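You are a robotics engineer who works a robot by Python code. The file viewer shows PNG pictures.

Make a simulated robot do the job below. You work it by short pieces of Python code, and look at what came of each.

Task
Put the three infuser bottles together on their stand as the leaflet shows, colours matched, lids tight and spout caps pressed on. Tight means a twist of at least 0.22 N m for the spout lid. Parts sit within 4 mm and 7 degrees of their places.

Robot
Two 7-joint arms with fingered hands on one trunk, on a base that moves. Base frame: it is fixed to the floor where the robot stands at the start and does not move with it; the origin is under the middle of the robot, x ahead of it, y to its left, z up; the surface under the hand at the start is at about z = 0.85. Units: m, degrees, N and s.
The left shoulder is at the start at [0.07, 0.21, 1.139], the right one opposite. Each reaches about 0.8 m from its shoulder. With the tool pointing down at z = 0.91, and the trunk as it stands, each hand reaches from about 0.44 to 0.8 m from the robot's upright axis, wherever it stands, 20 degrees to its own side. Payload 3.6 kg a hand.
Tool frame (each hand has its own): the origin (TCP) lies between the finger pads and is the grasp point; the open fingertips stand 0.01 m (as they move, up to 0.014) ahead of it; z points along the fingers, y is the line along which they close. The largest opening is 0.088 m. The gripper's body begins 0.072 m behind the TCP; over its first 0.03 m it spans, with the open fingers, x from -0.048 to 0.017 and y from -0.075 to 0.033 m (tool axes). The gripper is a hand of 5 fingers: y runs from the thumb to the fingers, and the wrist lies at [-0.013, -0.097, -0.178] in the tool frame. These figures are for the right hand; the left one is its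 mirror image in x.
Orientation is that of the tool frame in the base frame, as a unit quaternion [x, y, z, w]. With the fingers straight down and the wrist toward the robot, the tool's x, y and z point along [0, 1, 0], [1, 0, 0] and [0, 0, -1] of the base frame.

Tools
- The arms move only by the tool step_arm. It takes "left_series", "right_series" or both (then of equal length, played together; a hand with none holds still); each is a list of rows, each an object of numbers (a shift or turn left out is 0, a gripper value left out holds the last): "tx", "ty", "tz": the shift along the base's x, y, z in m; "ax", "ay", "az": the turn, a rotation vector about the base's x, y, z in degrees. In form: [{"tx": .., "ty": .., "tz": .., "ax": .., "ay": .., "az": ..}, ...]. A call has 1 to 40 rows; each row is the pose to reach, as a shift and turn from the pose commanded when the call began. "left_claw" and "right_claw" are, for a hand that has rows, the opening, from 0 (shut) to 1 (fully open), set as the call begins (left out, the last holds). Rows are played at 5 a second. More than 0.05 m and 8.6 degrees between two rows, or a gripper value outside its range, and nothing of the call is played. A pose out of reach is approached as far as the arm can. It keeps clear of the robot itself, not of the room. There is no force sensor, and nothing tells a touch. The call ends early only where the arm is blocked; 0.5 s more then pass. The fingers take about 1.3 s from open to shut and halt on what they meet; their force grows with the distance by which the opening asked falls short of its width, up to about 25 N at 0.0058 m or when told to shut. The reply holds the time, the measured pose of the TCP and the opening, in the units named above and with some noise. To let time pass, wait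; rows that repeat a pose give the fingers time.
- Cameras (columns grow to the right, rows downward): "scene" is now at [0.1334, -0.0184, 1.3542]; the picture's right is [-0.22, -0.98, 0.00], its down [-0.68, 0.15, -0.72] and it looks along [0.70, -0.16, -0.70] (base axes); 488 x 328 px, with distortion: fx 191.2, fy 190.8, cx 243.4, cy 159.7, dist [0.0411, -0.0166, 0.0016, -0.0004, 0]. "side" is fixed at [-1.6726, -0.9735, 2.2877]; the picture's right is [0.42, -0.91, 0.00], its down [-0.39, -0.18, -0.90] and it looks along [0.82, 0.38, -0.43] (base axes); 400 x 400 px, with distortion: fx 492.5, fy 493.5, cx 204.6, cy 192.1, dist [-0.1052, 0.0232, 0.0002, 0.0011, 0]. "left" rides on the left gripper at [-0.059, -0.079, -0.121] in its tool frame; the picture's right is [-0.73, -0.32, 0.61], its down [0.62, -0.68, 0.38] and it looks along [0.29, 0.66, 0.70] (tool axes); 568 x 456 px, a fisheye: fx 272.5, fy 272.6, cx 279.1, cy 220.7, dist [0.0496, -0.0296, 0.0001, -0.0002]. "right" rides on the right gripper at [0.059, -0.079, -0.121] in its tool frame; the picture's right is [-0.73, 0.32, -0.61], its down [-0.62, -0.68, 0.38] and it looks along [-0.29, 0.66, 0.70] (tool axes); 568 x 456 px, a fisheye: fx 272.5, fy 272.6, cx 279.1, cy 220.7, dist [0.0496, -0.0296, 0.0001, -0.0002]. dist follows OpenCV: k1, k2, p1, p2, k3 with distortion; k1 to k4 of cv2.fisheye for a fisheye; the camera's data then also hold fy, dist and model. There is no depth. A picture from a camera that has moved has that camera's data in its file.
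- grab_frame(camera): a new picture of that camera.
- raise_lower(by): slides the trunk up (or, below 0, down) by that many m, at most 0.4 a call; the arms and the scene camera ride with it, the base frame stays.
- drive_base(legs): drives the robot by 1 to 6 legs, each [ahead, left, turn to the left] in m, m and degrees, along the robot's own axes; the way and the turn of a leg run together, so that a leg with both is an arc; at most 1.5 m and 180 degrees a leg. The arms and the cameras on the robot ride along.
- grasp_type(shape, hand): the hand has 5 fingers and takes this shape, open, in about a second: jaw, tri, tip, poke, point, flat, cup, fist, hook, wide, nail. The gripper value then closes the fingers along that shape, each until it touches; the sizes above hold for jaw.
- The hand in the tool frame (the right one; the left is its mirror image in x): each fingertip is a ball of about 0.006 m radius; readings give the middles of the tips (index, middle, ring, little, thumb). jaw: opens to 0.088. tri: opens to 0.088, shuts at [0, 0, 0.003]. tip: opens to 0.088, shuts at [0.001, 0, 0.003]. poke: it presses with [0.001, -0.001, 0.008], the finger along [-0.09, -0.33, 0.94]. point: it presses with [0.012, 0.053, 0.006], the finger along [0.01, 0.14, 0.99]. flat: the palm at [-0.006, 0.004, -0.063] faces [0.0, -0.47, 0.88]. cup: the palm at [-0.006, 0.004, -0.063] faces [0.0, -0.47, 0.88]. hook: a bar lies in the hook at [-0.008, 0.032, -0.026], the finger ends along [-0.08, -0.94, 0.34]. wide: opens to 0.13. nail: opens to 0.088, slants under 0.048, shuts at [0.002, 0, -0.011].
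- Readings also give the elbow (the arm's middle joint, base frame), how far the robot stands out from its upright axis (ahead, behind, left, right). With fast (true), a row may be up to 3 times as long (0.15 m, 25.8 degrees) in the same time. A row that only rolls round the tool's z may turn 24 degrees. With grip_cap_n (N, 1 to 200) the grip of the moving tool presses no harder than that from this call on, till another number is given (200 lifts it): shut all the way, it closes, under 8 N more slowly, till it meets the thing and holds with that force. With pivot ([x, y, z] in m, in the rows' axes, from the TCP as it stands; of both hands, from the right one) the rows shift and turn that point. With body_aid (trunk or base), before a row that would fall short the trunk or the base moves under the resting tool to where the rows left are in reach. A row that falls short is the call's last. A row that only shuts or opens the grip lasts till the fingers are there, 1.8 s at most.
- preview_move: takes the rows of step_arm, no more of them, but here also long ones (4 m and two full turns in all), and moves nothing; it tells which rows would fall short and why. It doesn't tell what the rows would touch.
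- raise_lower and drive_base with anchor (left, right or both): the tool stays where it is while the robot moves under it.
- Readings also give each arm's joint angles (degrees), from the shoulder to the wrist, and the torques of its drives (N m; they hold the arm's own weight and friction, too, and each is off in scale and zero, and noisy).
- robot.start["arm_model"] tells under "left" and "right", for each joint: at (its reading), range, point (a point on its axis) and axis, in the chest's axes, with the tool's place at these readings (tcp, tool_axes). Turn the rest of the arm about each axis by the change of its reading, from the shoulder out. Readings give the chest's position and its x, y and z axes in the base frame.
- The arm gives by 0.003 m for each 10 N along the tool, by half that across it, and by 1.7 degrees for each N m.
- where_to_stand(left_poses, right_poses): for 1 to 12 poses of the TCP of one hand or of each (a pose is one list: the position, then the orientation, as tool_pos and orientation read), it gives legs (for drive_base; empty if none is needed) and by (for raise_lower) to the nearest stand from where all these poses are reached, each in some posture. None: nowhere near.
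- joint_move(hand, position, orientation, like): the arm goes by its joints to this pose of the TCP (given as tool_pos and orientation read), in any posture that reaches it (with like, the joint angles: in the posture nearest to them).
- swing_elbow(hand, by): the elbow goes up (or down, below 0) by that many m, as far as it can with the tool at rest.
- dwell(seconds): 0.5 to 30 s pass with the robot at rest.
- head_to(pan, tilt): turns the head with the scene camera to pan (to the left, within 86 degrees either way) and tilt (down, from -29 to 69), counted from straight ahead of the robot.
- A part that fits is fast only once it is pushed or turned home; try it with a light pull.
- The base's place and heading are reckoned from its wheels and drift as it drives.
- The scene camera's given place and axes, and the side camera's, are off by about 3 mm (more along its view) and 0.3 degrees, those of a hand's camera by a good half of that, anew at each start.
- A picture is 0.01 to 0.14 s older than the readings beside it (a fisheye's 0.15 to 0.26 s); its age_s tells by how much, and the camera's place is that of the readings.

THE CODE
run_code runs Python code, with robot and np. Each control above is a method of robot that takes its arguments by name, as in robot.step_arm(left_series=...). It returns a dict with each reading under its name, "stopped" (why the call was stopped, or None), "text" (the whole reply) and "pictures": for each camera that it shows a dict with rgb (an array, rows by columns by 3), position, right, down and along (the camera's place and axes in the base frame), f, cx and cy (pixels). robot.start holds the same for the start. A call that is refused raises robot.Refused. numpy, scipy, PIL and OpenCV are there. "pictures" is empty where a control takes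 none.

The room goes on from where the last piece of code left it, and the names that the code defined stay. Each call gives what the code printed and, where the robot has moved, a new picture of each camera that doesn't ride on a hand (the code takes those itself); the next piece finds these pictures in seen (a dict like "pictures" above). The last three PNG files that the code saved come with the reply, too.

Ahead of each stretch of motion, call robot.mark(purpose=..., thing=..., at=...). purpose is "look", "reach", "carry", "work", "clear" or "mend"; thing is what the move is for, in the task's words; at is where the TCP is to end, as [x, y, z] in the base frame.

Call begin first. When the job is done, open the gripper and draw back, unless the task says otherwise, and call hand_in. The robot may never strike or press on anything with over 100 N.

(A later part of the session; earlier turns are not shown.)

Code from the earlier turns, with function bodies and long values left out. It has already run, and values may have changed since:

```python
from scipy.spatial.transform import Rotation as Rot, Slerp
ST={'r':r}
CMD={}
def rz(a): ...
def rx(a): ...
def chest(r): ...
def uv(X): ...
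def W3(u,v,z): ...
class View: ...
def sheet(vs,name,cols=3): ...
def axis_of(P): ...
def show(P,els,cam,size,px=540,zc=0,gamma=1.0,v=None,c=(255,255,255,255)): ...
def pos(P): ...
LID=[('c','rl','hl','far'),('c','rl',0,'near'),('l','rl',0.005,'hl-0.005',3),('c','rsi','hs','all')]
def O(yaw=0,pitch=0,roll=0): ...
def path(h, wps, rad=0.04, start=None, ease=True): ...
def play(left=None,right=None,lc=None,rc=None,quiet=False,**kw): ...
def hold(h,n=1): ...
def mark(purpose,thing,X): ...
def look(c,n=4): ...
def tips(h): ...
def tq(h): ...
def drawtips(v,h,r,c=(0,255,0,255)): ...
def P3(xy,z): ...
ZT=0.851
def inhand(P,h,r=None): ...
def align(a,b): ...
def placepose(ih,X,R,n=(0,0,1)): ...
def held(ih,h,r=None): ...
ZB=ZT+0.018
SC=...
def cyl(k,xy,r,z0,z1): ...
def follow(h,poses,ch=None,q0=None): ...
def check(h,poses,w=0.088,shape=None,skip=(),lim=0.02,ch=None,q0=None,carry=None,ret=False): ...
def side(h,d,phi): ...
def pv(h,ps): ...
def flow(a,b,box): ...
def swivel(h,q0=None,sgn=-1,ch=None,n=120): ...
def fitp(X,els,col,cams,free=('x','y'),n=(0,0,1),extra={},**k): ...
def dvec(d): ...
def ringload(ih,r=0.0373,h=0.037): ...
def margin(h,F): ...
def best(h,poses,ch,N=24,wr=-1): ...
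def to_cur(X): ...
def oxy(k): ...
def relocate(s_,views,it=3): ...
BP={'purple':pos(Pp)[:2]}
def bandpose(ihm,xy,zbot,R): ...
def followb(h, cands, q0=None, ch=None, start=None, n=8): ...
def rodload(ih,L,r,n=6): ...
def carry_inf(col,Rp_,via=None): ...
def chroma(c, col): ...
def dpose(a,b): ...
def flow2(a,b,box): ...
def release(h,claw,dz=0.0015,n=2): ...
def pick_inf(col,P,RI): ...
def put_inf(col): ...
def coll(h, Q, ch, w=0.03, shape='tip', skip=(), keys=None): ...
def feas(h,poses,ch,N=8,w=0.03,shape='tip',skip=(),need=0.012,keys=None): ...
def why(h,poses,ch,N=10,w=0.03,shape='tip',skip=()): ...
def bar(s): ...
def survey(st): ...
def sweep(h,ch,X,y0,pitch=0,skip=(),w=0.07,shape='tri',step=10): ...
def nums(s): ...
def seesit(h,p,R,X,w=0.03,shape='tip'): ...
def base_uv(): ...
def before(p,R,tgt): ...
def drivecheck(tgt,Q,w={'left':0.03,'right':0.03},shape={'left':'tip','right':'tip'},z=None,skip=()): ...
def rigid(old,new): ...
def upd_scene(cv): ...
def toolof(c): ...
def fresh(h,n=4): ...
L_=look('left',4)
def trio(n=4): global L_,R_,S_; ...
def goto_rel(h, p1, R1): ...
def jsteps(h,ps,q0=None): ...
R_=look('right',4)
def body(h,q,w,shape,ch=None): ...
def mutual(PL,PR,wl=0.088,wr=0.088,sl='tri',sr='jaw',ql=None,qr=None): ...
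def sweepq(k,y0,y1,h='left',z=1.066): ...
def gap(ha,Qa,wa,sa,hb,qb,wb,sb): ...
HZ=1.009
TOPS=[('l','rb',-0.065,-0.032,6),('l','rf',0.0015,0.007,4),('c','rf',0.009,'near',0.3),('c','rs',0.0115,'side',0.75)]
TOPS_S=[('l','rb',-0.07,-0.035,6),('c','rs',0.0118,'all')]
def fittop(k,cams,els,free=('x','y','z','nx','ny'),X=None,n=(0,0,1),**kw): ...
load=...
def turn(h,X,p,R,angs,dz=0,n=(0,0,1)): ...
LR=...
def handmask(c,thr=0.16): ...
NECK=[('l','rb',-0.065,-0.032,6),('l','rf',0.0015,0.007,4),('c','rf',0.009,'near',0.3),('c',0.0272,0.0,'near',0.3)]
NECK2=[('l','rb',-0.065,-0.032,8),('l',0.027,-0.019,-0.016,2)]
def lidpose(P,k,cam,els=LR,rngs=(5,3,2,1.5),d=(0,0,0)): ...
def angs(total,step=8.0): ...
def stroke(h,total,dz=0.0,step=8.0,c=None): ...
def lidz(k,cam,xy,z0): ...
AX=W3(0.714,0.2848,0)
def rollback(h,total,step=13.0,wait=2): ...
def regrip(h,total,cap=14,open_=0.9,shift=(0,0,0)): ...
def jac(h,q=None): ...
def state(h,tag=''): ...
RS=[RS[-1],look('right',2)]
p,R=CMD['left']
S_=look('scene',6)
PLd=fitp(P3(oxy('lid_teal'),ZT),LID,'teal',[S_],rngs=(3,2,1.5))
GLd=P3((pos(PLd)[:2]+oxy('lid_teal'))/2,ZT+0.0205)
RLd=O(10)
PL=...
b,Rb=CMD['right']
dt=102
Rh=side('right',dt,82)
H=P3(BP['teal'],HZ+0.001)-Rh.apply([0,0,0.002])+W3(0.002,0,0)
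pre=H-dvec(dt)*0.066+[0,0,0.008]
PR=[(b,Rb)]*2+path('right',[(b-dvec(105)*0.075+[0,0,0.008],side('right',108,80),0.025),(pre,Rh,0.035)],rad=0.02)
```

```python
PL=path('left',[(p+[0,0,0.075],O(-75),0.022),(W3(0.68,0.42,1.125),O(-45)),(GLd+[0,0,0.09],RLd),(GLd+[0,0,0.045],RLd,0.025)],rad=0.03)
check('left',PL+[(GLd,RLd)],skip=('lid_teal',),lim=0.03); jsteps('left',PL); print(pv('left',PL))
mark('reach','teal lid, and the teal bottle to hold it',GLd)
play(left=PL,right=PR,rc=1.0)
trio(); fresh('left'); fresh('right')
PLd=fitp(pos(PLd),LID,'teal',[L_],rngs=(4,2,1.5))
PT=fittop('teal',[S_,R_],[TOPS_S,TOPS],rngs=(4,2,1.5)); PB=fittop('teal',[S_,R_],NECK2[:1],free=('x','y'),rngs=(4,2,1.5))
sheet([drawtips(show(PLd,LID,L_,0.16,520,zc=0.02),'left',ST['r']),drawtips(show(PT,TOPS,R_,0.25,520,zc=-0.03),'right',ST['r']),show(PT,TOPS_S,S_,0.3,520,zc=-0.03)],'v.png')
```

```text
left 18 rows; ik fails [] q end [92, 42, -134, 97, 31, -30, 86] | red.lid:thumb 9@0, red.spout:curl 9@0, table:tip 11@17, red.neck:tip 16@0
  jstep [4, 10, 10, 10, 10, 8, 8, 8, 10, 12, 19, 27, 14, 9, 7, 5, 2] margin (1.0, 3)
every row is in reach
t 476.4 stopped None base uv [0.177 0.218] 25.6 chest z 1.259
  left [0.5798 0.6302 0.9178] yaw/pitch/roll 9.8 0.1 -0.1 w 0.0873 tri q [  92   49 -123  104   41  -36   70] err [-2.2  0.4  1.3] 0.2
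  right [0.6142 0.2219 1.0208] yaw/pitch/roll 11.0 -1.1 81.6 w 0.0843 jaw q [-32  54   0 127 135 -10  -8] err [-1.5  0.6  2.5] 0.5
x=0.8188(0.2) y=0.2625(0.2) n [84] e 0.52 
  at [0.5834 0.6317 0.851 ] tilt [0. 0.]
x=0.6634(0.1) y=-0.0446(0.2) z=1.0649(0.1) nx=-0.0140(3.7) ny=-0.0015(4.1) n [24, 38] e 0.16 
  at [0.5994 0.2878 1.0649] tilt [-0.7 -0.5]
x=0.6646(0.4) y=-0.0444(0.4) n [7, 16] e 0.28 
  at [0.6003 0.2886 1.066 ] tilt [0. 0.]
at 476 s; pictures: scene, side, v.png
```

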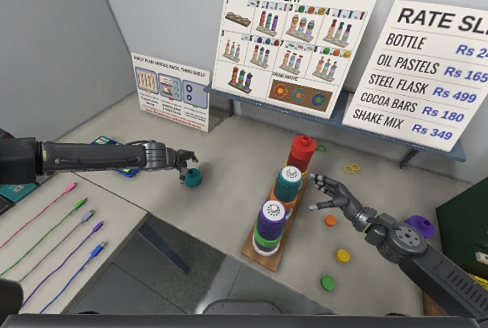

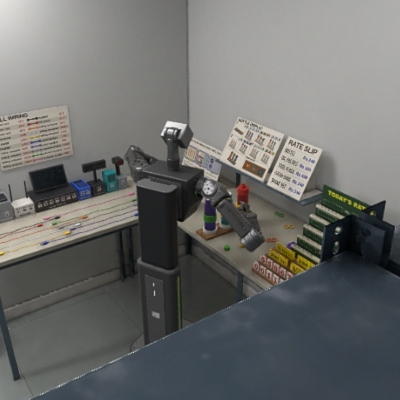

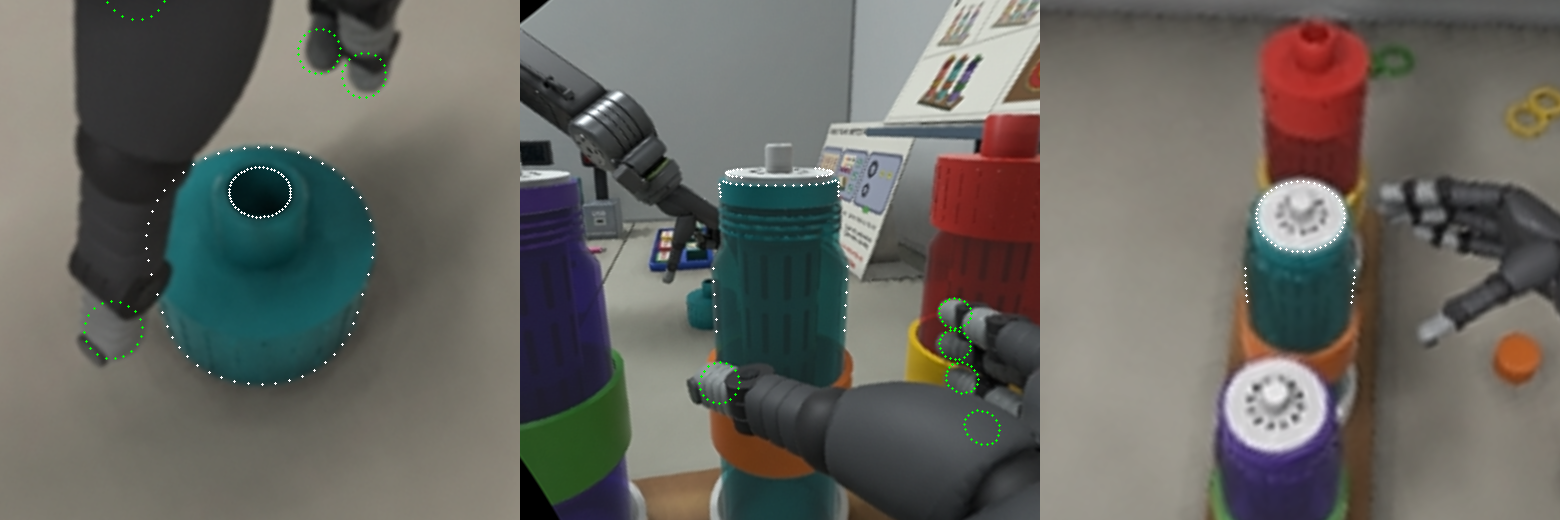

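```python
BP['teal']=W3(0.600,0.288,0)[:2]
GLd=W3(0.5829,0.6311,ZT+0.0205); H=P3(BP['teal'],HZ+0.001)-Rh.apply([0,0,0.002])+W3(0.0018,0,0)
PL=path('left',[(GLd+W3(0.002,-0.0008,-0.0005),RLd,0.016)]); PR=path('right',[(H+W3(0.0015,-0.0005,-0.0015),Rh,0.022)])
play(left=PL,right=PR)
pl,_=fresh('left'); pr,_=fresh('right'); el,er=GLd-pl,H-pr; print(uv(el),uv(er))
assert np.linalg.norm(el)<0.004 and np.linalg.norm(er)<0.004
a,Ra=CMD['left']; b,Rb=CMD['right']
play(left=[(a+0.7*el,Ra)]*4,right=[(b+0.7*er,Rb)]*4,lc=0,rc=0,grip_cap_n=13)
print(tips('left')[[0,1,4]]); print(tips('right')[:,1])
trio(); fresh('left'); fresh('right')
PLd=fitp(pos(PLd),LID[:3],'teal',[L_],rngs=(4,2,1.5))
PT=fittop('teal',[S_,R_],[TOPS_S,TOPS],rngs=(5,3,2,1.5))
sheet([drawtips(show(PLd,LID,L_,0.13,520,zc=0.02),'left',ST['r']),show(PT,TOPS,R_,0.13,520,zc=-0.02),show(PT,TOPS_S,S_,0.16,520,zc=-0.02)],'v.png')
```

```text
t 477.8 stopped None base uv [0.177 0.218] 25.6 chest z 1.259
  left [0.5842 0.6305 0.8717] yaw/pitch/roll 9.7 0.2 -0.1 w 0.0873 tri q [  83   46 -121   98   35  -34   73] err [-0.7  0.2  0.7] 0.4
  right [0.6025 0.2876 1.0111] yaw/pitch/roll 11.2 -0.9 81.7 w 0.0843 jaw q [-12  57 -26 127 132   5  -6] err [-1.2  2.   2.3] 0.3
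[-0.0011 -0.0004 -0.0001] [ 0.0006 -0.001   0.0003]
t 480.5 stopped None base uv [0.177 0.218] 25.6 chest z 1.259
  left [0.5832 0.6302 0.871 ] yaw/pitch/roll 9.7 0.1 -0.1 w 0.0644 tri q [  83   46 -121   98   35  -34   73] err [-1.   0.1  0. ] 0.3
  right [0.6027 0.2876 1.0111] yaw/pitch/roll 12.1 0.0 81.6 w 0.0605 jaw q [-12  57 -26 127 132   5  -6] err [-1.4  2.7  2.1] 0.4
[[-0.0066  0.0383  0.0053]
 [ 0.0083  0.0349  0.0026]
 [-0.0006 -0.036   0.0028]]
[ 0.0276  0.0291  0.0318  0.032  -0.0441]
x=0.8173(0.1) y=0.2620(0.1) n [26] e 0.20 
  at [0.5823 0.6305 0.851 ] tilt [0. 0.]
x=0.6574(0.2) y=-0.0453(0.2) z=1.0643(0.1) nx=-0.0990(5.1) ny=0.1594(4.9) n [26, 15] e 0.17 
  at [0.5945 0.2843 1.0643] tilt [-9.3  5.1]
at 481 s; pictures: scene, side, v.png
```

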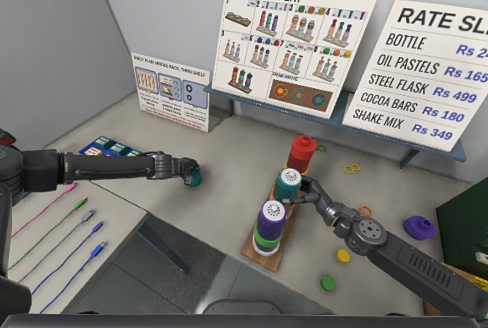

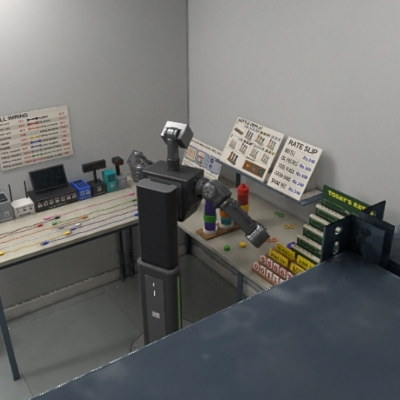

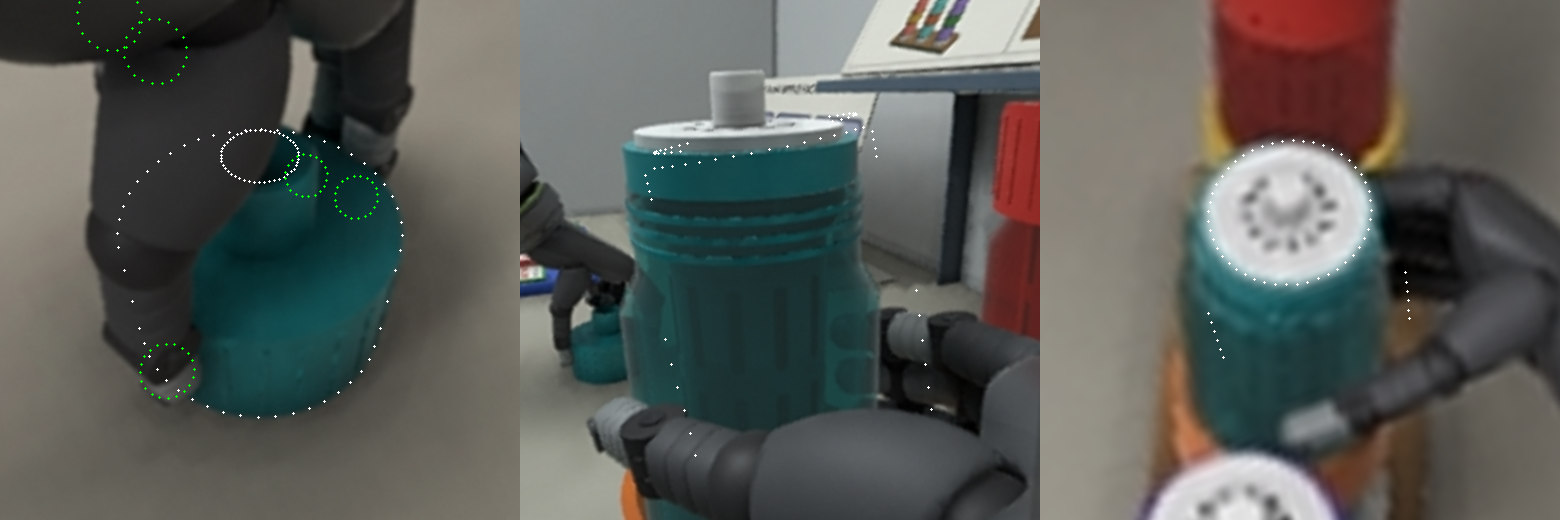

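```python
PT=fittop('teal',[S_,R_],[TOPS_S,TOPS],X=W3(0.589,0.287,1.066),n=W3(-0.05,0,1),rngs=(5,3,2,1.5))
PP=fittop('purple',[S_],TOPS_S,free=('x','y'),rngs=(3,2,1.5)); print(uv(BP['purple']))
sheet([show(PT,TOPS,R_,0.13,520,zc=-0.02),show(PT,TOPS_S,S_,0.16,520,zc=-0.02),View(S_,W3(0.6,0.29,0.9),0.45,520)],'v.png')
print(tq('right'))
```

```text
x=0.6542(0.2) y=-0.0413(0.2) z=1.0655(0.2) nx=-0.0484(4.7) ny=0.0017(5.0) n [29, 28] e 0.21 
  at [0.5897 0.2862 1.0655] tilt [-2.5 -1.3]
x=0.5676(0.1) y=0.0167(0.1) n [24] e 0.07 
  at [0.4858 0.2941 1.066 ] tilt [0. 0.]
[0.4845 0.2936]
[ 3.29  6.79  3.97  4.46 -0.05 -0.15 -0.06]
at 481 s; pictures: v.png
```

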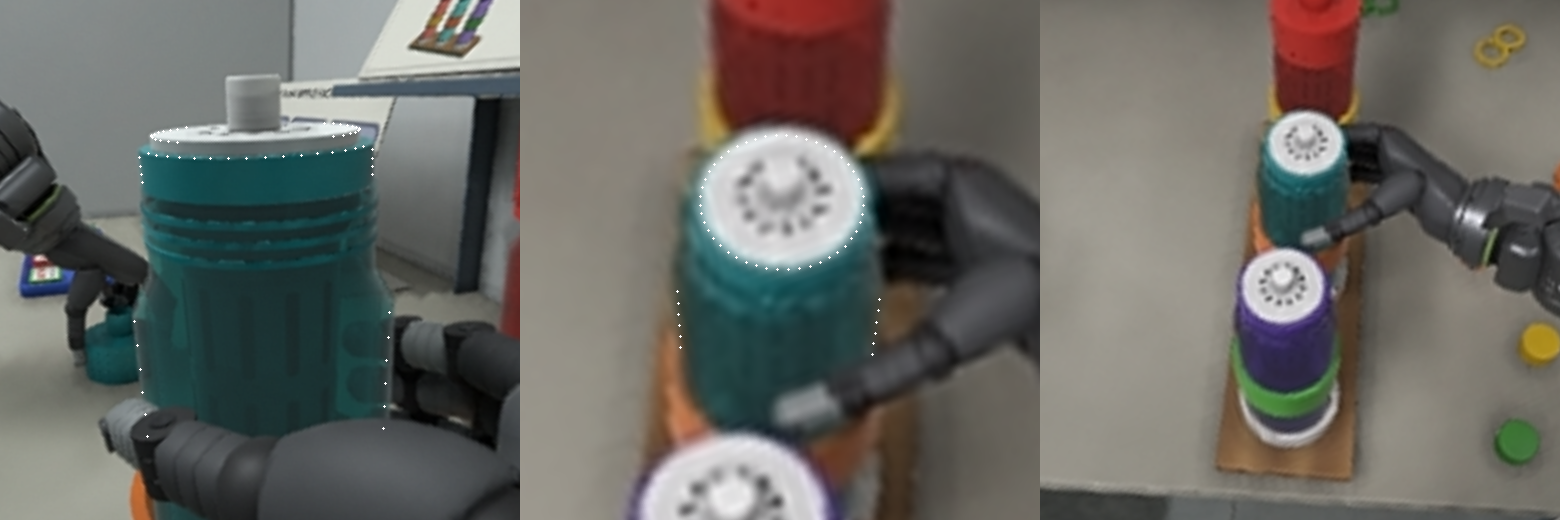

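```python
def upright(h,k,top,f=1.0):
    foot=P3(BP[k],ZB); a=np.array(top)-foot; a/=np.linalg.norm(a); D=Rot.from_rotvec(align(a,(0,0,1)).as_rotvec()*f); p,R=CMD[h]
    return foot+D.apply(p-foot),D*R
pr,Rr_=upright('right','teal',pos(PT)+W3(0.0005,0,0)); print(uv(pr-CMD['right'][0]))
ih=inhand(PLd,'left'); print(ih); ih=(np.array([0.0005,0,ih[0][2]]),np.array([0,0,-1.]))
TB=P3(BP['teal'],1.084)+W3(0.002,-0.001,0); Y0=38
pt,Rt=placepose(ih,TB,O(Y0)); p0,R0c=CMD['left']; SC.pop('lid_teal',None)
PL=path('left',[(p0+[0,0,0.04],R0c,0.02),(W3(0.59,0.50,1.09),O(15)),(pt+W3(0,0.07,0.028),O(30)),(pt+[0,0,0.024],Rt,0.03),(pt,Rt,0.012)],rad=0.06)
q=check('left',PL,w=0.065,shape='tri',lim=0.03,carry=load,skip=('teal.str',)); jsteps('left',PL)
PR=path('right',[(pr,Rr_,0.002)]); mutual(PL,PR,wl=0.065,wr=0.064)
ST1=turn('left',TB,pt-[0,0,0.03],Rt,-np.arange(0,191,10))
F=follow('left',ST1,q0=q); print([(Y0-10*i,f[0].round().astype(int).tolist(),float(round(f[1]*1000,1))) for i,f in enumerate(F)][::2])
check('left',ST1,q0=q,w=0.08,shape='tri',skip=('teal',),lim=0.03); mutual(ST1,PR[-1:],wl=0.08,wr=0.064,ql=q)
print(pv('left',PL+path('left',[ST1[0]],start=(pt,Rt))+ST1[:-1]))
```

```text
[ 0.007   0.0013 -0.0004]
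(array([-0.0003,  0.0002,  0.0198]), array([ 0.0013,  0.0005, -1.    ]))
left 17 rows; ik fails [] q end [122, -10, -110, 101, 84, -79, 123] | teal.inf:load 9@16, table:load 9@0, teal.neck:load 18@16
  jstep [2, 3, 4, 5, 6, 5, 5, 5, 6, 7, 8, 8, 7, 6, 4, 1, 0] margin (1.0000000000000284, 6)
  arms apart 71 mm ('tip', 'thumb', 16)
[(38, [119, -12, -113, 101, 81, -77, 126], 0.0), (18, [119, -6, -114, 108, 72, -67, 113], 0.0), (-2, [118, 0, -115, 112, 67, -55, 97], 0.0), (-22, [118, 5, -117, 112, 68, -41, 75], 0.0), (-42, [118, 7, -119, 108, 85, -27, 40], 0.0), (-62, [108, 11, -111, 101, 109, -33, -6], 0.0), (-82, [98, 11, -101, 92, 120, -49, -38], 0.0), (-102, [93, 7, -96, 82, 126, -65, -61], 0.0), (-122, [91, 0, -94, 70, 129, -80, -81], 0.0), (-142, [110, -12, -124, 63, 163, -80, -116], 4.3)]
left 20 rows; ik fails [18, 19] q end [112, -14, -126, 66, 163, -80, -124] | red.lid:finger 22@3
  arms apart 36 mm ('tip', 'palm', 9)
every row is in reach
at 481 s; pictures: scene, side
```

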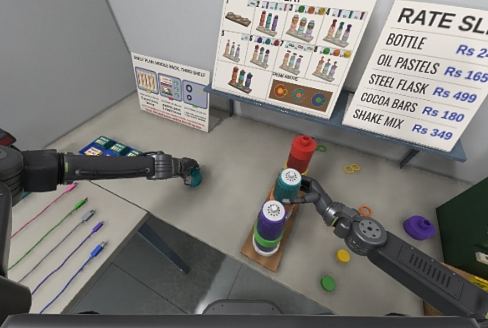

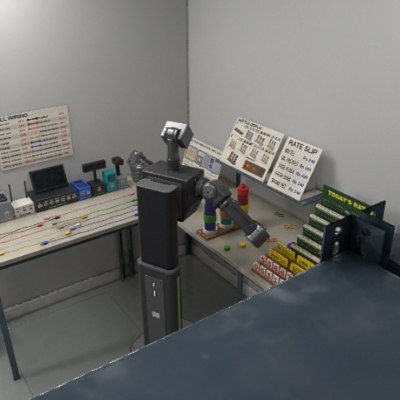

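```python
Y0=30
pt,Rt=placepose(ih,TB,O(Y0))
PL=path('left',[(p0+[0,0,0.04],R0c,0.02),(W3(0.59,0.50,1.09),O(15)),(pt+W3(0,0.07,0.028),O(26)),(pt+[0,0,0.024],Rt,0.03),(pt,Rt,0.012)],rad=0.06)
mark('carry','teal lid',pt-[0,0,0.029])
play(left=PL,right=PR); print(tips('left')[[0,1,4]],tips('right')[:,1])
trio(); fresh('left'); fresh('right'); X,n=held(ih,'left'); print(uv(X),uv(n))
P_a=fitp(X,LR,'teal',[R_],free=('x','y','z','nx','ny'),n=n,rngs=(6,3,2,1.5))
P_n=fittop('teal',[R_],NECK,rngs=(5,3,2,1.5))
sheet([show(P_n,NECK,c,0.13,v=show(P_a,LR,c,0.13,540,zc=0.0),c=(0,255,0,255)) for c in (S_,L_,R_)],'v.png'); print(uv(R_['position']))
```

```text
t 485.1 stopped None base uv [0.177 0.218] 25.6 chest z 1.2598
  left [0.6012 0.2871 1.1046] yaw/pitch/roll 29.7 0.1 0.2 w 0.0637 tri q [ 117   -5 -106  106   77  -81  117] err [-1.1  0.5  0.8] 0.4
  right [0.6101 0.2869 1.0101] yaw/pitch/roll -4.9 -17.0 81.4 w 0.0604 jaw q [ -8  59 -29 126 135   6  -4] err [-1.   0.8  1.5] 0.5
[[-0.0076  0.0388  0.005 ]
 [ 0.0083  0.0349  0.0026]
 [-0.0009 -0.0349  0.0019]] [ 0.0283  0.03    0.0311  0.0298 -0.0447]
[0.6001 0.2883 1.0843] [ 0.0014 -0.0061  1.    ]
x=0.6633(0.2) y=-0.0481(0.2) z=1.0824(0.1) nx=0.0071(2.7) ny=0.0359(2.7) n [57] e 0.24 
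  at [0.601  0.2847 1.0824] tilt [-0.7  2. ]
x=0.6624(0.1) y=-0.0480(0.1) z=1.0661(0.1) nx=0.0162(3.0) ny=-0.0001(3.1) n [43] e 0.10 
  at [0.6001 0.2844 1.0661] tilt [0.8 0.5]
[0.5577 0.1621 1.0881]
at 485 s; pictures: scene, side, v.png
```

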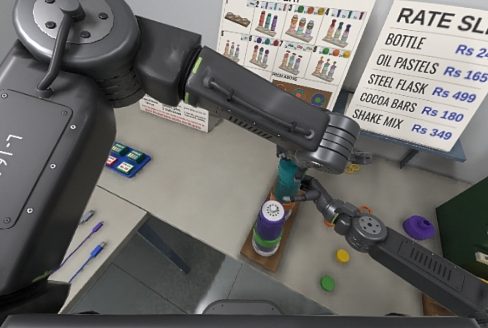

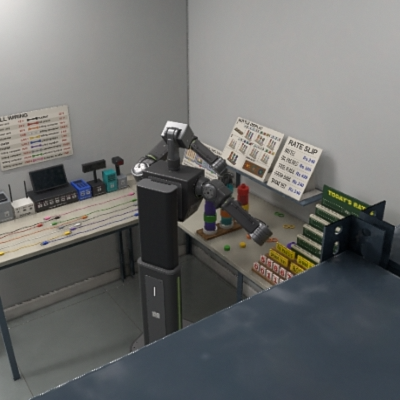

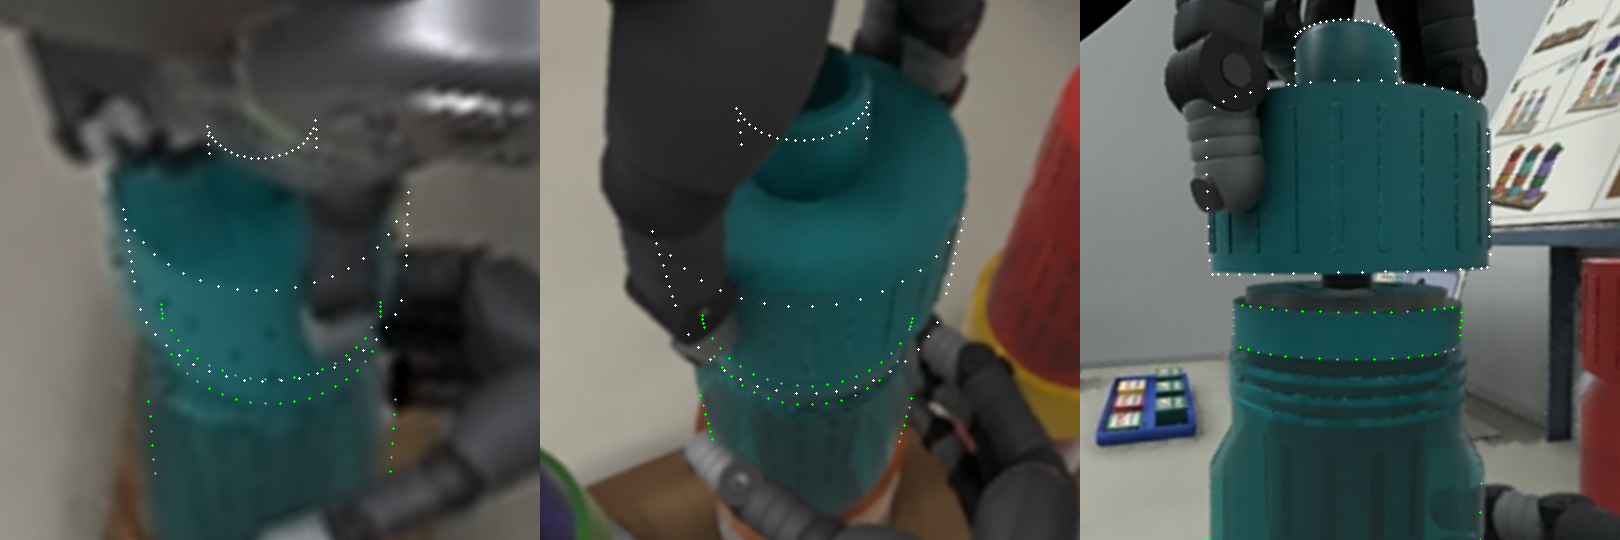

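```python
p,R=CMD['left']; d=W3(-0.0004,-0.001,0); D=Rot.from_rotvec(align(axis_of(P_a),W3(0.005,0.005,1)/np.linalg.norm(W3(0.005,0.005,1))).as_rotvec()*0.75)
piv=p+R.apply([0,0,0.02]); p=piv+D.apply(p-piv); R1=D*R
play(left=path('left',[(p+d-[0,0,0.002],R1,0.003),(p+d-[0,0,0.014],R1,0.005)],rad=0.002))
trio(); fresh('left')
P_a=fitp(pos(P_a)+d-[0,0,0.014],LR,'teal',[R_],free=('x','y','z','nx','ny'),rngs=(5,3,2,1.5))
sheet([View(c,P3(BP['teal'],1.065),0.12,540) for c in (S_,L_,R_)],'v.png'); print(tq('left'))
```

```text
t 486.6 stopped None base uv [0.177 0.218] 25.6 chest z 1.2598
  left [0.6009 0.2855 1.088 ] yaw/pitch/roll 29.8 0.2 1.2 w 0.0633 tri q [ 115   -7 -108  105   76  -81  118] err [-1.2  0.4 -1.8] 0.4
  right [0.6101 0.287  1.0101] yaw/pitch/roll -6.4 -18.6 81.5 w 0.0604 jaw q [ -8  59 -29 126 135   6  -4] err [-1.   0.9  1.5] 0.2
x=0.6619(0.2) y=-0.0489(0.2) z=1.0684(0.1) nx=0.0057(3.4) ny=0.0369(3.1) n [56] e 0.27 
  at [0.6002 0.2833 1.0684] tilt [-0.8  2. ]
[10.01  4.08  5.3  -2.97 -0.44 -0.26 -0.05]
at 487 s; pictures: scene, side, v.png
```

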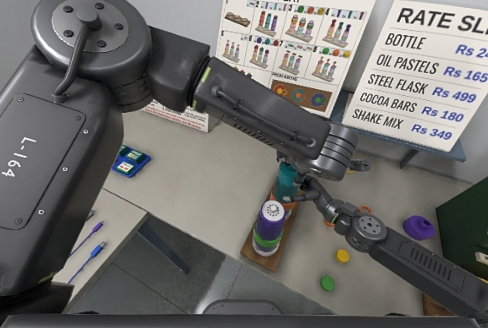

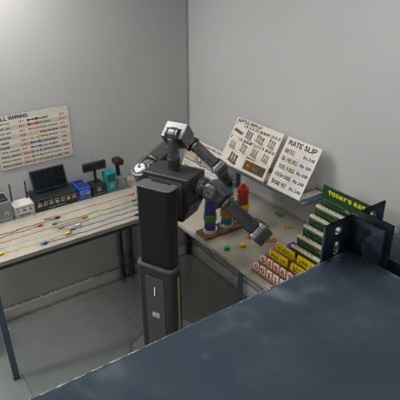

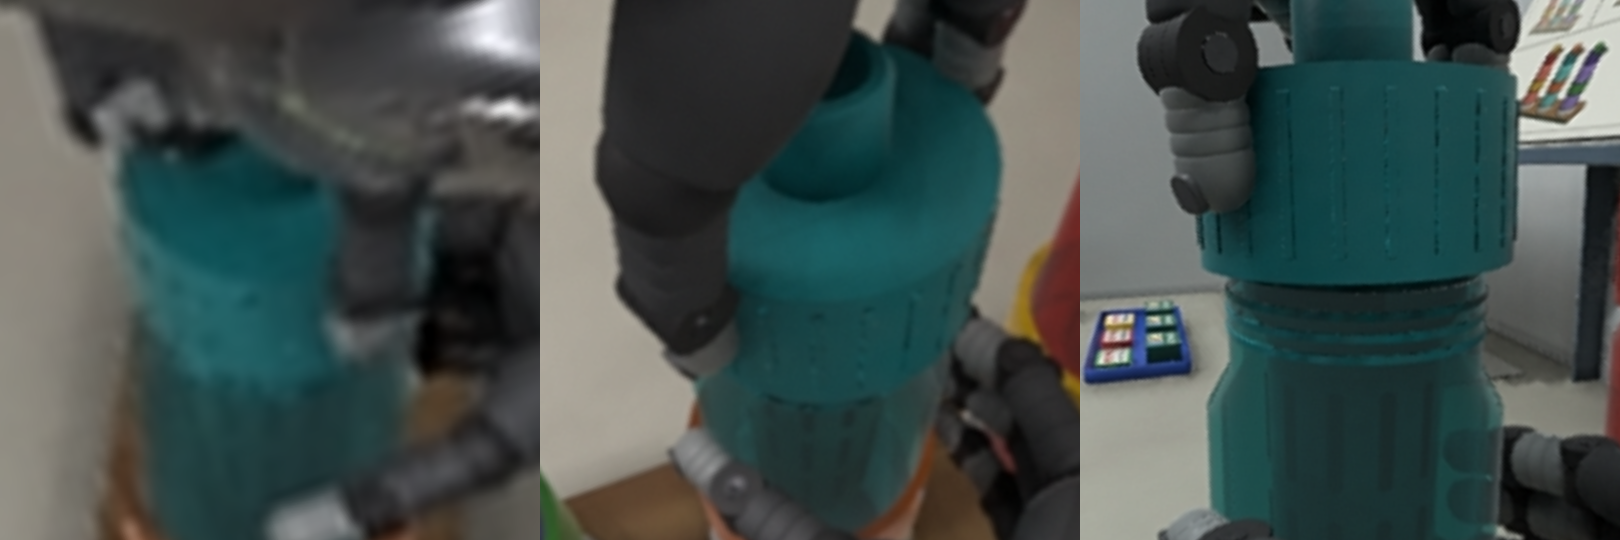

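```python
p,R=CMD['left']
play(left=path('left',[(p-[0,0,0.0145],R,0.0045)])); R_0=look('right',3); AX=W3(0.6002,0.2844,0); z=lidz('teal',R_0,AX,1.0556); print(z,tq('left'))
RS=[R_0]
if 1.0535<z<1.0575:
    # level the hand again as it turns, so that it turns about the upright
    p,R=CMD['left']; A=angs(-150); Dl=align(R.apply([0,0,-1.]),(0,0,1)).as_rotvec()
    PL=[(p+[0,0,-0.001*a/A[-1]],rz(a)*Rot.from_rotvec(Dl*min(1,a/-90))*R) for a in A]
    mark('work','screw the teal lid on',PL[-1][0])
    play(left=PL); state('left','150'); RS.append(look('right',3)); print(lidz('teal',RS[-1],AX,1.054))
sheet([View(c,P3(AX,1.05),0.11,600) for c in RS],'v.png')
```

```text
t 487.9 stopped None base uv [0.177 0.218] 25.6 chest z 1.2598
  left [0.6002 0.2866 1.0775] yaw/pitch/roll 29.8 0.2 1.2 w 0.0633 tri q [ 114   -7 -109  105   74  -80  119] err [-1.9  1.5  2.2] 0.4
  right [0.6095 0.2872 1.0101] yaw/pitch/roll -6.4 -18.6 81.5 w 0.0601 jaw q [ -8  59 -29 126 135   6  -4] err [-1.6  1.   1.5] 0.2
1.0558 [ 8.66  2.64  4.5  -2.32 -0.1  -0.12 -0.04]
t 492.5 stopped None base uv [0.177 0.218] 25.6 chest z 1.2582
  left [0.5999 0.2861 1.0753] yaw/pitch/roll -119.8 0.4 -0.0 w 0.0624 tri q [ 94   2 -96  73 132 -76 -80] err [-2.2  1.   1. ] 0.4
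  right [0.61   0.2869 1.0103] yaw/pitch/roll -4.0 -16.2 81.5 w 0.0587 jaw q [ -9  59 -28 127 138   6  -8] err [-1.1  0.7  1.7] 0.6
150 tq [12.62 -0.01  5.24 -1.11  0.42  0.16 -0.09] other [ 4.92  0.01 -0.55  0.15] yaw lag 0.18 other 0.04 x tips [-7.1  8.2  0.8] Jz [0.09 0.6  0.8 ]
1.0542
at 493 s; pictures: scene, side, v.png
```

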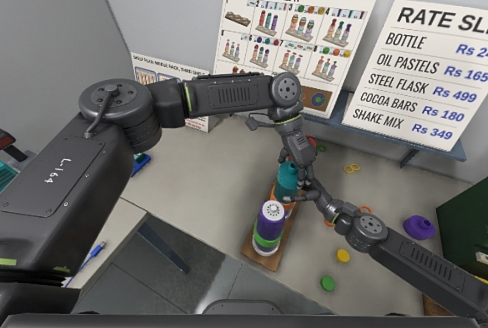

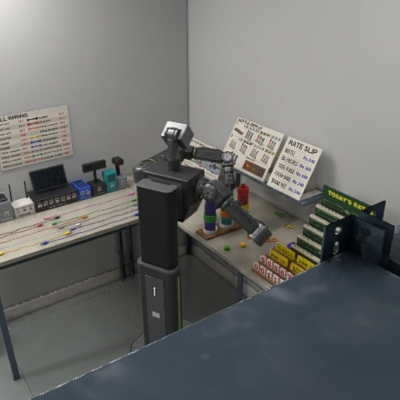

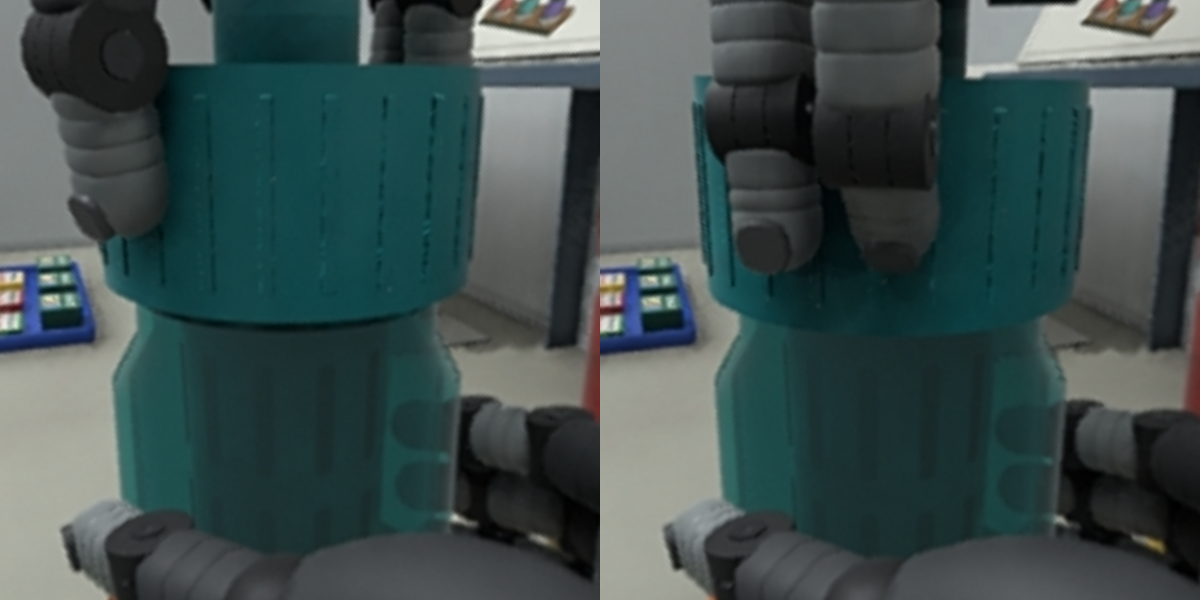

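```python
tot=150; RS=[]
for i in range(3):
    regrip('left',150,cap=12,shift=np.array([0,0,0.0]))
    play(left=stroke('left',-150,dz=-0.0018),quiet=True); tot+=150; state('left',str(tot)); RS.append(look('right',2)); z=lidz('teal',RS[-1],AX,1.0556-tot*0.0042/360); print(z)
    if tq('left')[6]<-0.2: break
sheet([View(c,P3(AX,1.05),0.11,530) for c in RS],'v.png')
```

```text
t 498.8 stopped None base uv [0.177 0.218] 25.6 chest z 1.2595
  left [0.6012 0.287  1.0742] yaw/pitch/roll 29.8 0.2 -0.2 w 0.0569 tri q [ 113   -6 -108  106   72  -81  120] err [-0.9  1.8 -0.1] 0.3
  right [0.61   0.2871 1.0102] yaw/pitch/roll -4.5 -16.7 81.6 w 0.0587 jaw q [ -9  59 -28 126 138   6  -8] err [-1.1  1.   1.6] 0.5
300 tq [12.42 -0.07  5.75 -1.29  0.54  0.29 -0.21] other [ 4.73  0.11 -0.75  0.  ] yaw lag -0.08 other 0.04 x tips [-7.2  7.3 -0.4] Jz [0.09 0.6  0.8 ]
1.0527
at 503 s; pictures: scene, side, v.png
```

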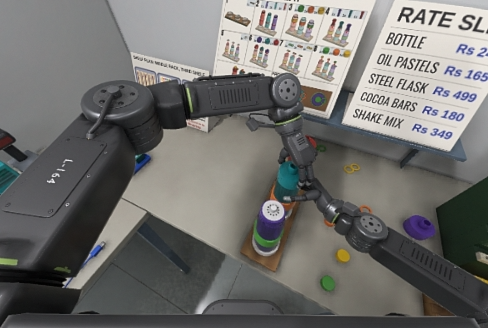

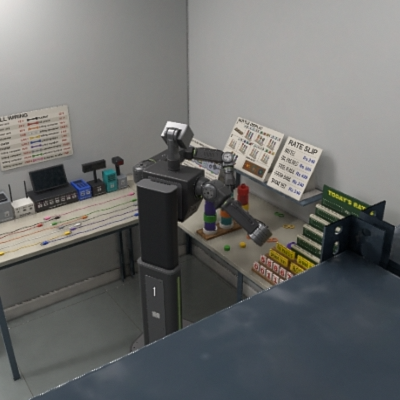

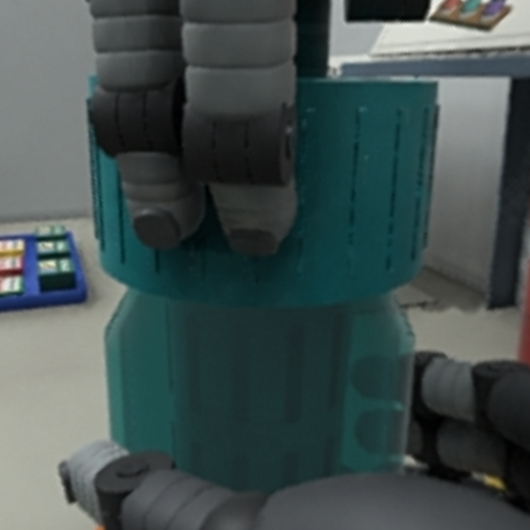

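```python
def lags(h):
    o='right' if h=='left' else 'left'
    e=np.degrees((fresh(h,3)[1]*CMD[h][1].inv()).as_rotvec()); eo=np.degrees((fresh(o,3)[1]*CMD[o][1].inv()).as_rotvec()); print('   lag',uv(e).round(2),uv(eo).round(2)); return (e[2]-eo[2])/2
lags('left'); RS=[]
for i in range(2):
    regrip('left',150,cap=12,shift=np.array([0,0,0.0]))
    play(left=stroke('left',-150,dz=-0.0016),quiet=True); tot+=150; state('left',str(tot)); RS.append(look('right',2)); z=lidz('teal',RS[-1],AX,1.0556-tot*0.0042/360); print(z)
    if lags('left')>0.4: break
sheet([View(c,P3(AX,1.05),0.11,530) for c in RS],'v.png')
```

```text
lag [-0.26  0.06 -0.1 ] [-0.22 -0.5  -0.04]
t 509.8 stopped None base uv [0.177 0.218] 25.6 chest z 1.2588
  left [0.5995 0.286  1.0731] yaw/pitch/roll 29.8 0.1 0.1 w 0.0594 tri q [ 112   -6 -108  106   72  -81  120] err [-2.6  0.9  0.6] 0.2
  right [0.61   0.2871 1.0103] yaw/pitch/roll -3.6 -15.8 81.7 w 0.0593 jaw q [ -9  59 -28 126 139   6  -9] err [-1.1  1.   1.7] 0.7
450 tq [12.05 -1.11  5.99 -0.37  1.06  0.08 -0.08] other [ 4.17 -0.01 -0.34  0.08] yaw lag -0.24 other 0.04 x tips [-6.9  8.2 -0.8] Jz [0.09 0.6  0.79]
1.051
   lag [-0.44 -0.04 -0.22] [-0.25 -0.53  0.01]
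t 521.0 stopped None base uv [0.177 0.218] 25.6 chest z 1.2589
  left [0.6015 0.2862 1.071 ] yaw/pitch/roll 29.9 0.2 -0.2 w 0.0597 tri q [ 112   -6 -108  106   72  -81  120] err [-0.6  1.1  0.1] 0.4
  right [0.6101 0.2871 1.0104] yaw/pitch/roll -5.0 -17.2 81.6 w 0.0593 jaw q [ -9  59 -28 126 139   6  -8] err [-0.9  0.9  1.8] 0.4
600 tq [13.14 -0.72  6.58 -0.5   1.13  0.25 -0.1 ] other [ 4.08  0.   -0.43  0.05] yaw lag 0.28 other 0.04 x tips [-6.9  6.7 -0.5] Jz [0.1  0.6  0.79]
1.0495
   lag [-0.6   0.03  0.08] [-0.22 -0.5   0.  ]
at 526 s; pictures: scene, side, v.png
```

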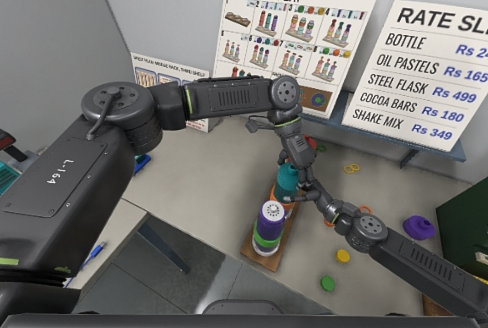

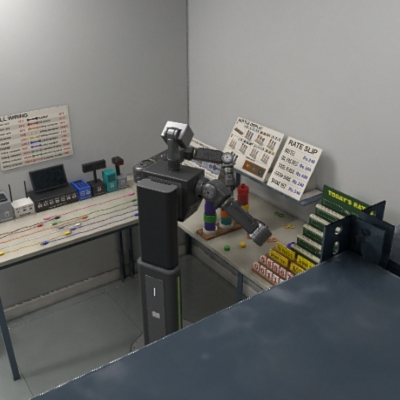

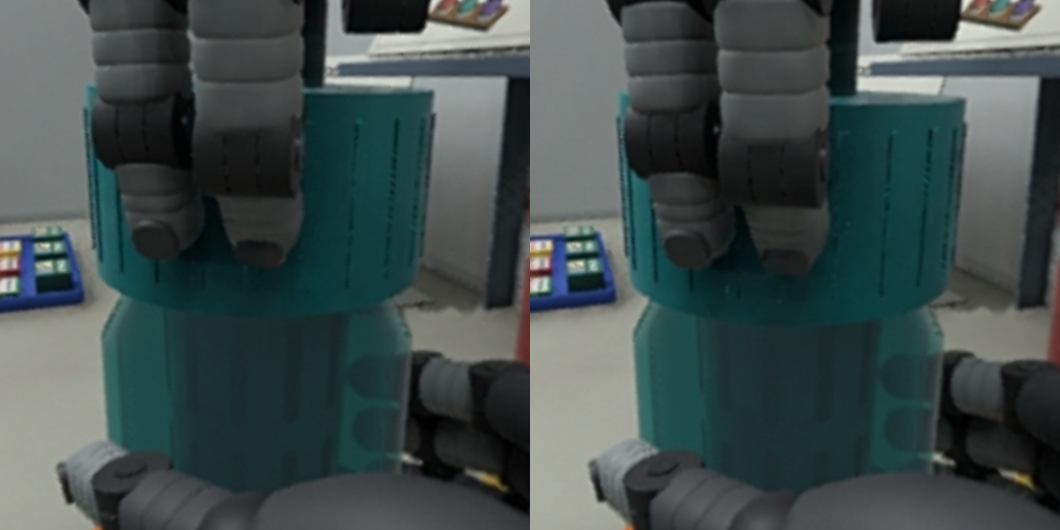

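```python
regrip('left',150,cap=13)
play(left=stroke('left',-113,dz=-0.0011),quiet=True); tot+=113; state('left',str(tot)); RS=[look('right',2)]; print(lidz('teal',RS[-1],AX,1.048)); g=lags('left')
while g<0.6 and tot<745:
    a=9 if g<0.35 else 5
    play(left=stroke('left',-a,step=4.5),quiet=True); tot+=a; state('left',str(tot)); RS.append(look('right',2)); g=lags('left')
sheet([View(c,P3(AX,1.05),0.11,400) for c in RS],'v.png',4)
```

```text
t 531.9 stopped None base uv [0.177 0.218] 25.6 chest z 1.2594
  left [0.6008 0.2861 1.0694] yaw/pitch/roll 29.8 -0.0 -0.2 w 0.0591 tri q [ 112   -6 -108  106   72  -81  120] err [-1.3  0.9  0.1] 0.2
  right [0.6108 0.2883 1.0111] yaw/pitch/roll -4.5 -16.7 81.6 w 0.0593 jaw q [ -9  59 -29 126 138   6  -8] err [-0.2  2.1  2.5] 0.5
713 tq [11.81 -1.11  6.38  0.2   0.58  0.68 -0.19] other [ 4.79  0.06 -0.59  0.03] yaw lag 0.61 other -0.26 x tips [-6.7  8.1 -1.6] Jz [0.1  0.36 0.8 ]
1.0478
   lag [-0.06  0.21  0.49] [-0.13 -0.64 -0.35]
718 tq [11.72 -0.52  6.78 -0.61  0.25  0.45 -0.36] other [ 4.99  0.01 -0.93  0.03] yaw lag 0.55 other -0.37 x tips [-6.7  8.1  0.6] Jz [0.07 0.41 0.8 ]
   lag [-0.05  0.15  0.48] [-0.25 -0.61 -0.49]
723 tq [12.23 -1.11  7.14 -0.17  0.8   0.49 -0.39] other [ 4.49  0.   -0.88  0.01] yaw lag 0.82 other -0.55 x tips [-7.3  7.2  0.6] Jz [0.05 0.45 0.8 ]
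   lag [0.12 0.12 0.75] [-0.23 -0.59 -0.58]
at 538 s; pictures: scene, side, v.png
```

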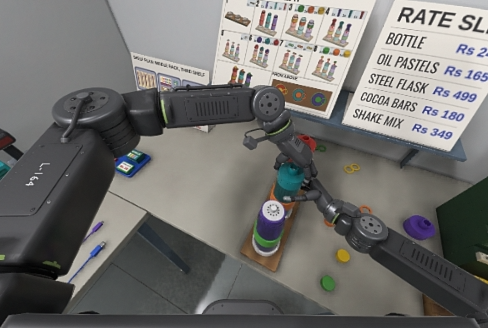

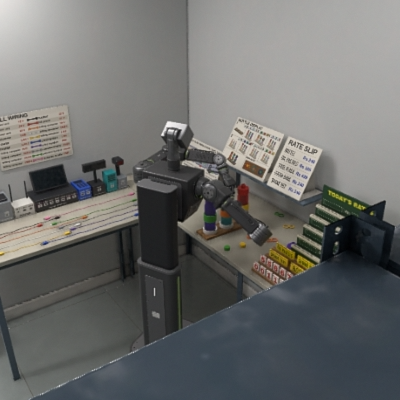

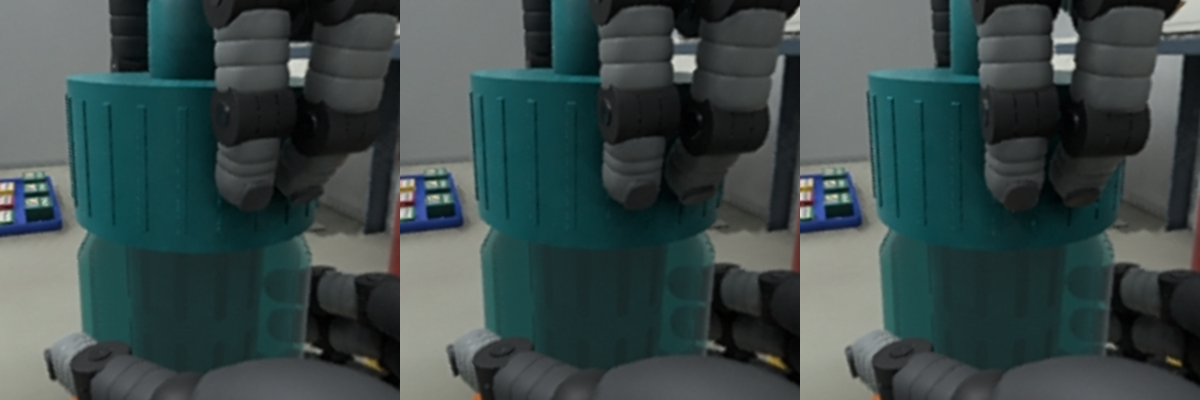

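```python
p,R=CMD['left']; mark('clear','teal lid',p+[0,0,0.06])
play(left=hold('left',2),lc=1.0,quiet=True); print(tq('left'))
for k in ('teal.inf','teal.str'): SC.pop(k,None)
cyl('teal.lid',BP['teal'],0.033,1.047,1.082); cyl('teal.spout',BP['teal'],0.012,1.08,1.102)
c0,C0=chest(ST['r']); X=P3(BP['purple'],1.072)
for dz in (0,0.07,0.13):
    ch=(c0+[0,0,dz],C0); s,Q,cl=feas('right',[(X,O(135))],ch,N=20,w=0.07,shape='tri',skip=('purple',),need=0.003); print('dz',dz,s,Q[0].round())
    for ys in (np.arange(135,290,10),np.arange(135,20,-10)):
        F=follow('right',[(X,O(y)) for y in ys],ch,Q[0])
        for y,f in list(zip(ys,F))[::2]: print('   ',y,f[0].round().astype(int).tolist(),'%.1f'%(f[1]*1000),'elbow',uv(f[3][3]).round(2))
```

```text
[12.97  1.21  6.48 -0.81  0.37  0.28 -0.02]
dz 0 [11.0404] [ 72.  51. -72. 133. 103. -68. -31.]
    135 [72, 51, -72, 133, 103, -68, -31] 0.0 elbow [ 0.61 -0.05  1.2 ]
    155 [73, 45, -73, 126, 112, -77, -51] 0.0 elbow [ 0.62 -0.02  1.2 ]
    175 [85, 40, -86, 120, 122, -80, -72] 0.0 elbow [0.63 0.01 1.24]
    195 [100, 32, -103, 116, 132, -80, -94] 0.0 elbow [0.63 0.05 1.3 ]
    215 [113, 22, -117, 113, 140, -80, -117] 0.0 elbow [0.62 0.1  1.36]
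    235 [122, 11, -125, 113, 143, -80, -138] 0.0 elbow [0.59 0.14 1.41]
    255 [128, 4, -128, 114, 141, -80, -153] 0.0 elbow [0.56 0.17 1.43]
    275 [131, 0, -127, 118, 134, -80, -165] 0.0 elbow [0.54 0.19 1.45]
    135 [72, 51, -72, 133, 103, -68, -31] 0.0 elbow [ 0.61 -0.05  1.2 ]
    115 [73, 55, -74, 140, 89, -62, -7] 0.0 elbow [ 0.6  -0.07  1.21]
    95 [73, 54, -75, 143, 76, -64, 19] 12.0 elbow [ 0.61 -0.07  1.21]
    75 [76, 49, -77, 143, 66, -73, 44] 29.0 elbow [ 0.62 -0.04  1.21]
    55 [92, 40, -91, 143, 61, -80, 75] 38.5 elbow [0.63 0.01 1.27]
    35 [114, 25, -111, 143, 66, -80, 112] 36.0 elbow [0.62 0.08 1.37]
dz 0.07 [13.3353] [ 57.  50. -71. 131.  91. -67. -36.]
    135 [57, 50, -71, 131, 91, -67, -36] 0.0 elbow [ 0.59 -0.06  1.22]
    155 [60, 44, -72, 124, 101, -77, -56] 0.0 elbow [ 0.6  -0.03  1.22]
    175 [72, 39, -85, 118, 110, -80, -74] 0.0 elbow [0.62 0.01 1.25]
    195 [86, 32, -101, 114, 120, -80, -94] 0.0 elbow [0.64 0.05 1.31]
    215 [98, 23, -114, 111, 126, -80, -113] 0.0 elbow [0.63 0.1  1.36]
    235 [106, 13, -122, 111, 129, -80, -130] 0.0 elbow [0.62 0.14 1.4 ]
    255 [112, 5, -126, 112, 127, -80, -145] 0.0 elbow [0.59 0.18 1.43]
    275 [115, 0, -128, 116, 121, -80, -156] 0.0 elbow [0.58 0.2  1.44]
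    135 [57, 50, -71, 131, 91, -67, -36] 0.0 elbow [ 0.59 -0.06  1.22]
    115 [55, 54, -71, 138, 76, -61, -12] 0.0 elbow [ 0.58 -0.08  1.22]
    95 [52, 54, -71, 143, 59, -63, 15] 4.1 elbow [ 0.58 -0.08  1.21]
    75 [52, 50, -72, 143, 46, -72, 38] 22.1 elbow [ 0.58 -0.06  1.2 ]
    55 [73, 42, -95, 143, 38, -80, 74] 33.0 elbow [ 0.62 -0.01  1.25]
    35 [105, 20, -124, 143, 45, -80, 123] 30.0 elbow [0.63 0.11 1.39]
dz 0.13 [18.023] [ 61.  50. -87. 126.  87. -56. -41.]
    135 [61, 50, -87, 126, 87, -56, -41] 0.0 elbow [ 0.6  -0.05  1.28]
    155 [64, 45, -87, 119, 98, -65, -63] 0.0 elbow [ 0.61 -0.03  1.28]
    175 [66, 38, -89, 114, 104, -76, -79] 0.0 elbow [0.61 0.01 1.28]
    195 [76, 31, -100, 109, 110, -80, -96] 0.0 elbow [0.63 0.05 1.32]
    215 [87, 23, -113, 107, 116, -80, -113] 0.0 elbow [0.63 0.1  1.36]
    235 [95, 13, -122, 107, 119, -80, -128] 0.0 elbow [0.62 0.15 1.4 ]
    255 [100, 6, -127, 108, 117, -80, -141] 0.0 elbow [0.61 0.18 1.43]
    275 [104, 0, -130, 112, 111, -80, -152] 0.0 elbow [0.59 0.21 1.44]
    135 [61, 50, -87, 126, 87, -56, -41] 0.0 elbow [ 0.6  -0.05  1.28]
    115 [58, 54, -87, 133, 69, -50, -14] 0.0 elbow [ 0.58 -0.08  1.28]
    95 [52, 55, -84, 139, 47, -54, 16] 0.0 elbow [ 0.57 -0.09  1.27]
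    75 [45, 53, -81, 143, 29, -65, 41] 1.8 elbow [ 0.56 -0.08  1.24]
    55 [49, 46, -88, 143, 18, -80, 66] 11.8 elbow [ 0.57 -0.05  1.24]
    35 [101, 14, -139, 143, 28, -80, 137] 9.1 elbow [0.62 0.14 1.43]
at 540 s; pictures: scene, side
```

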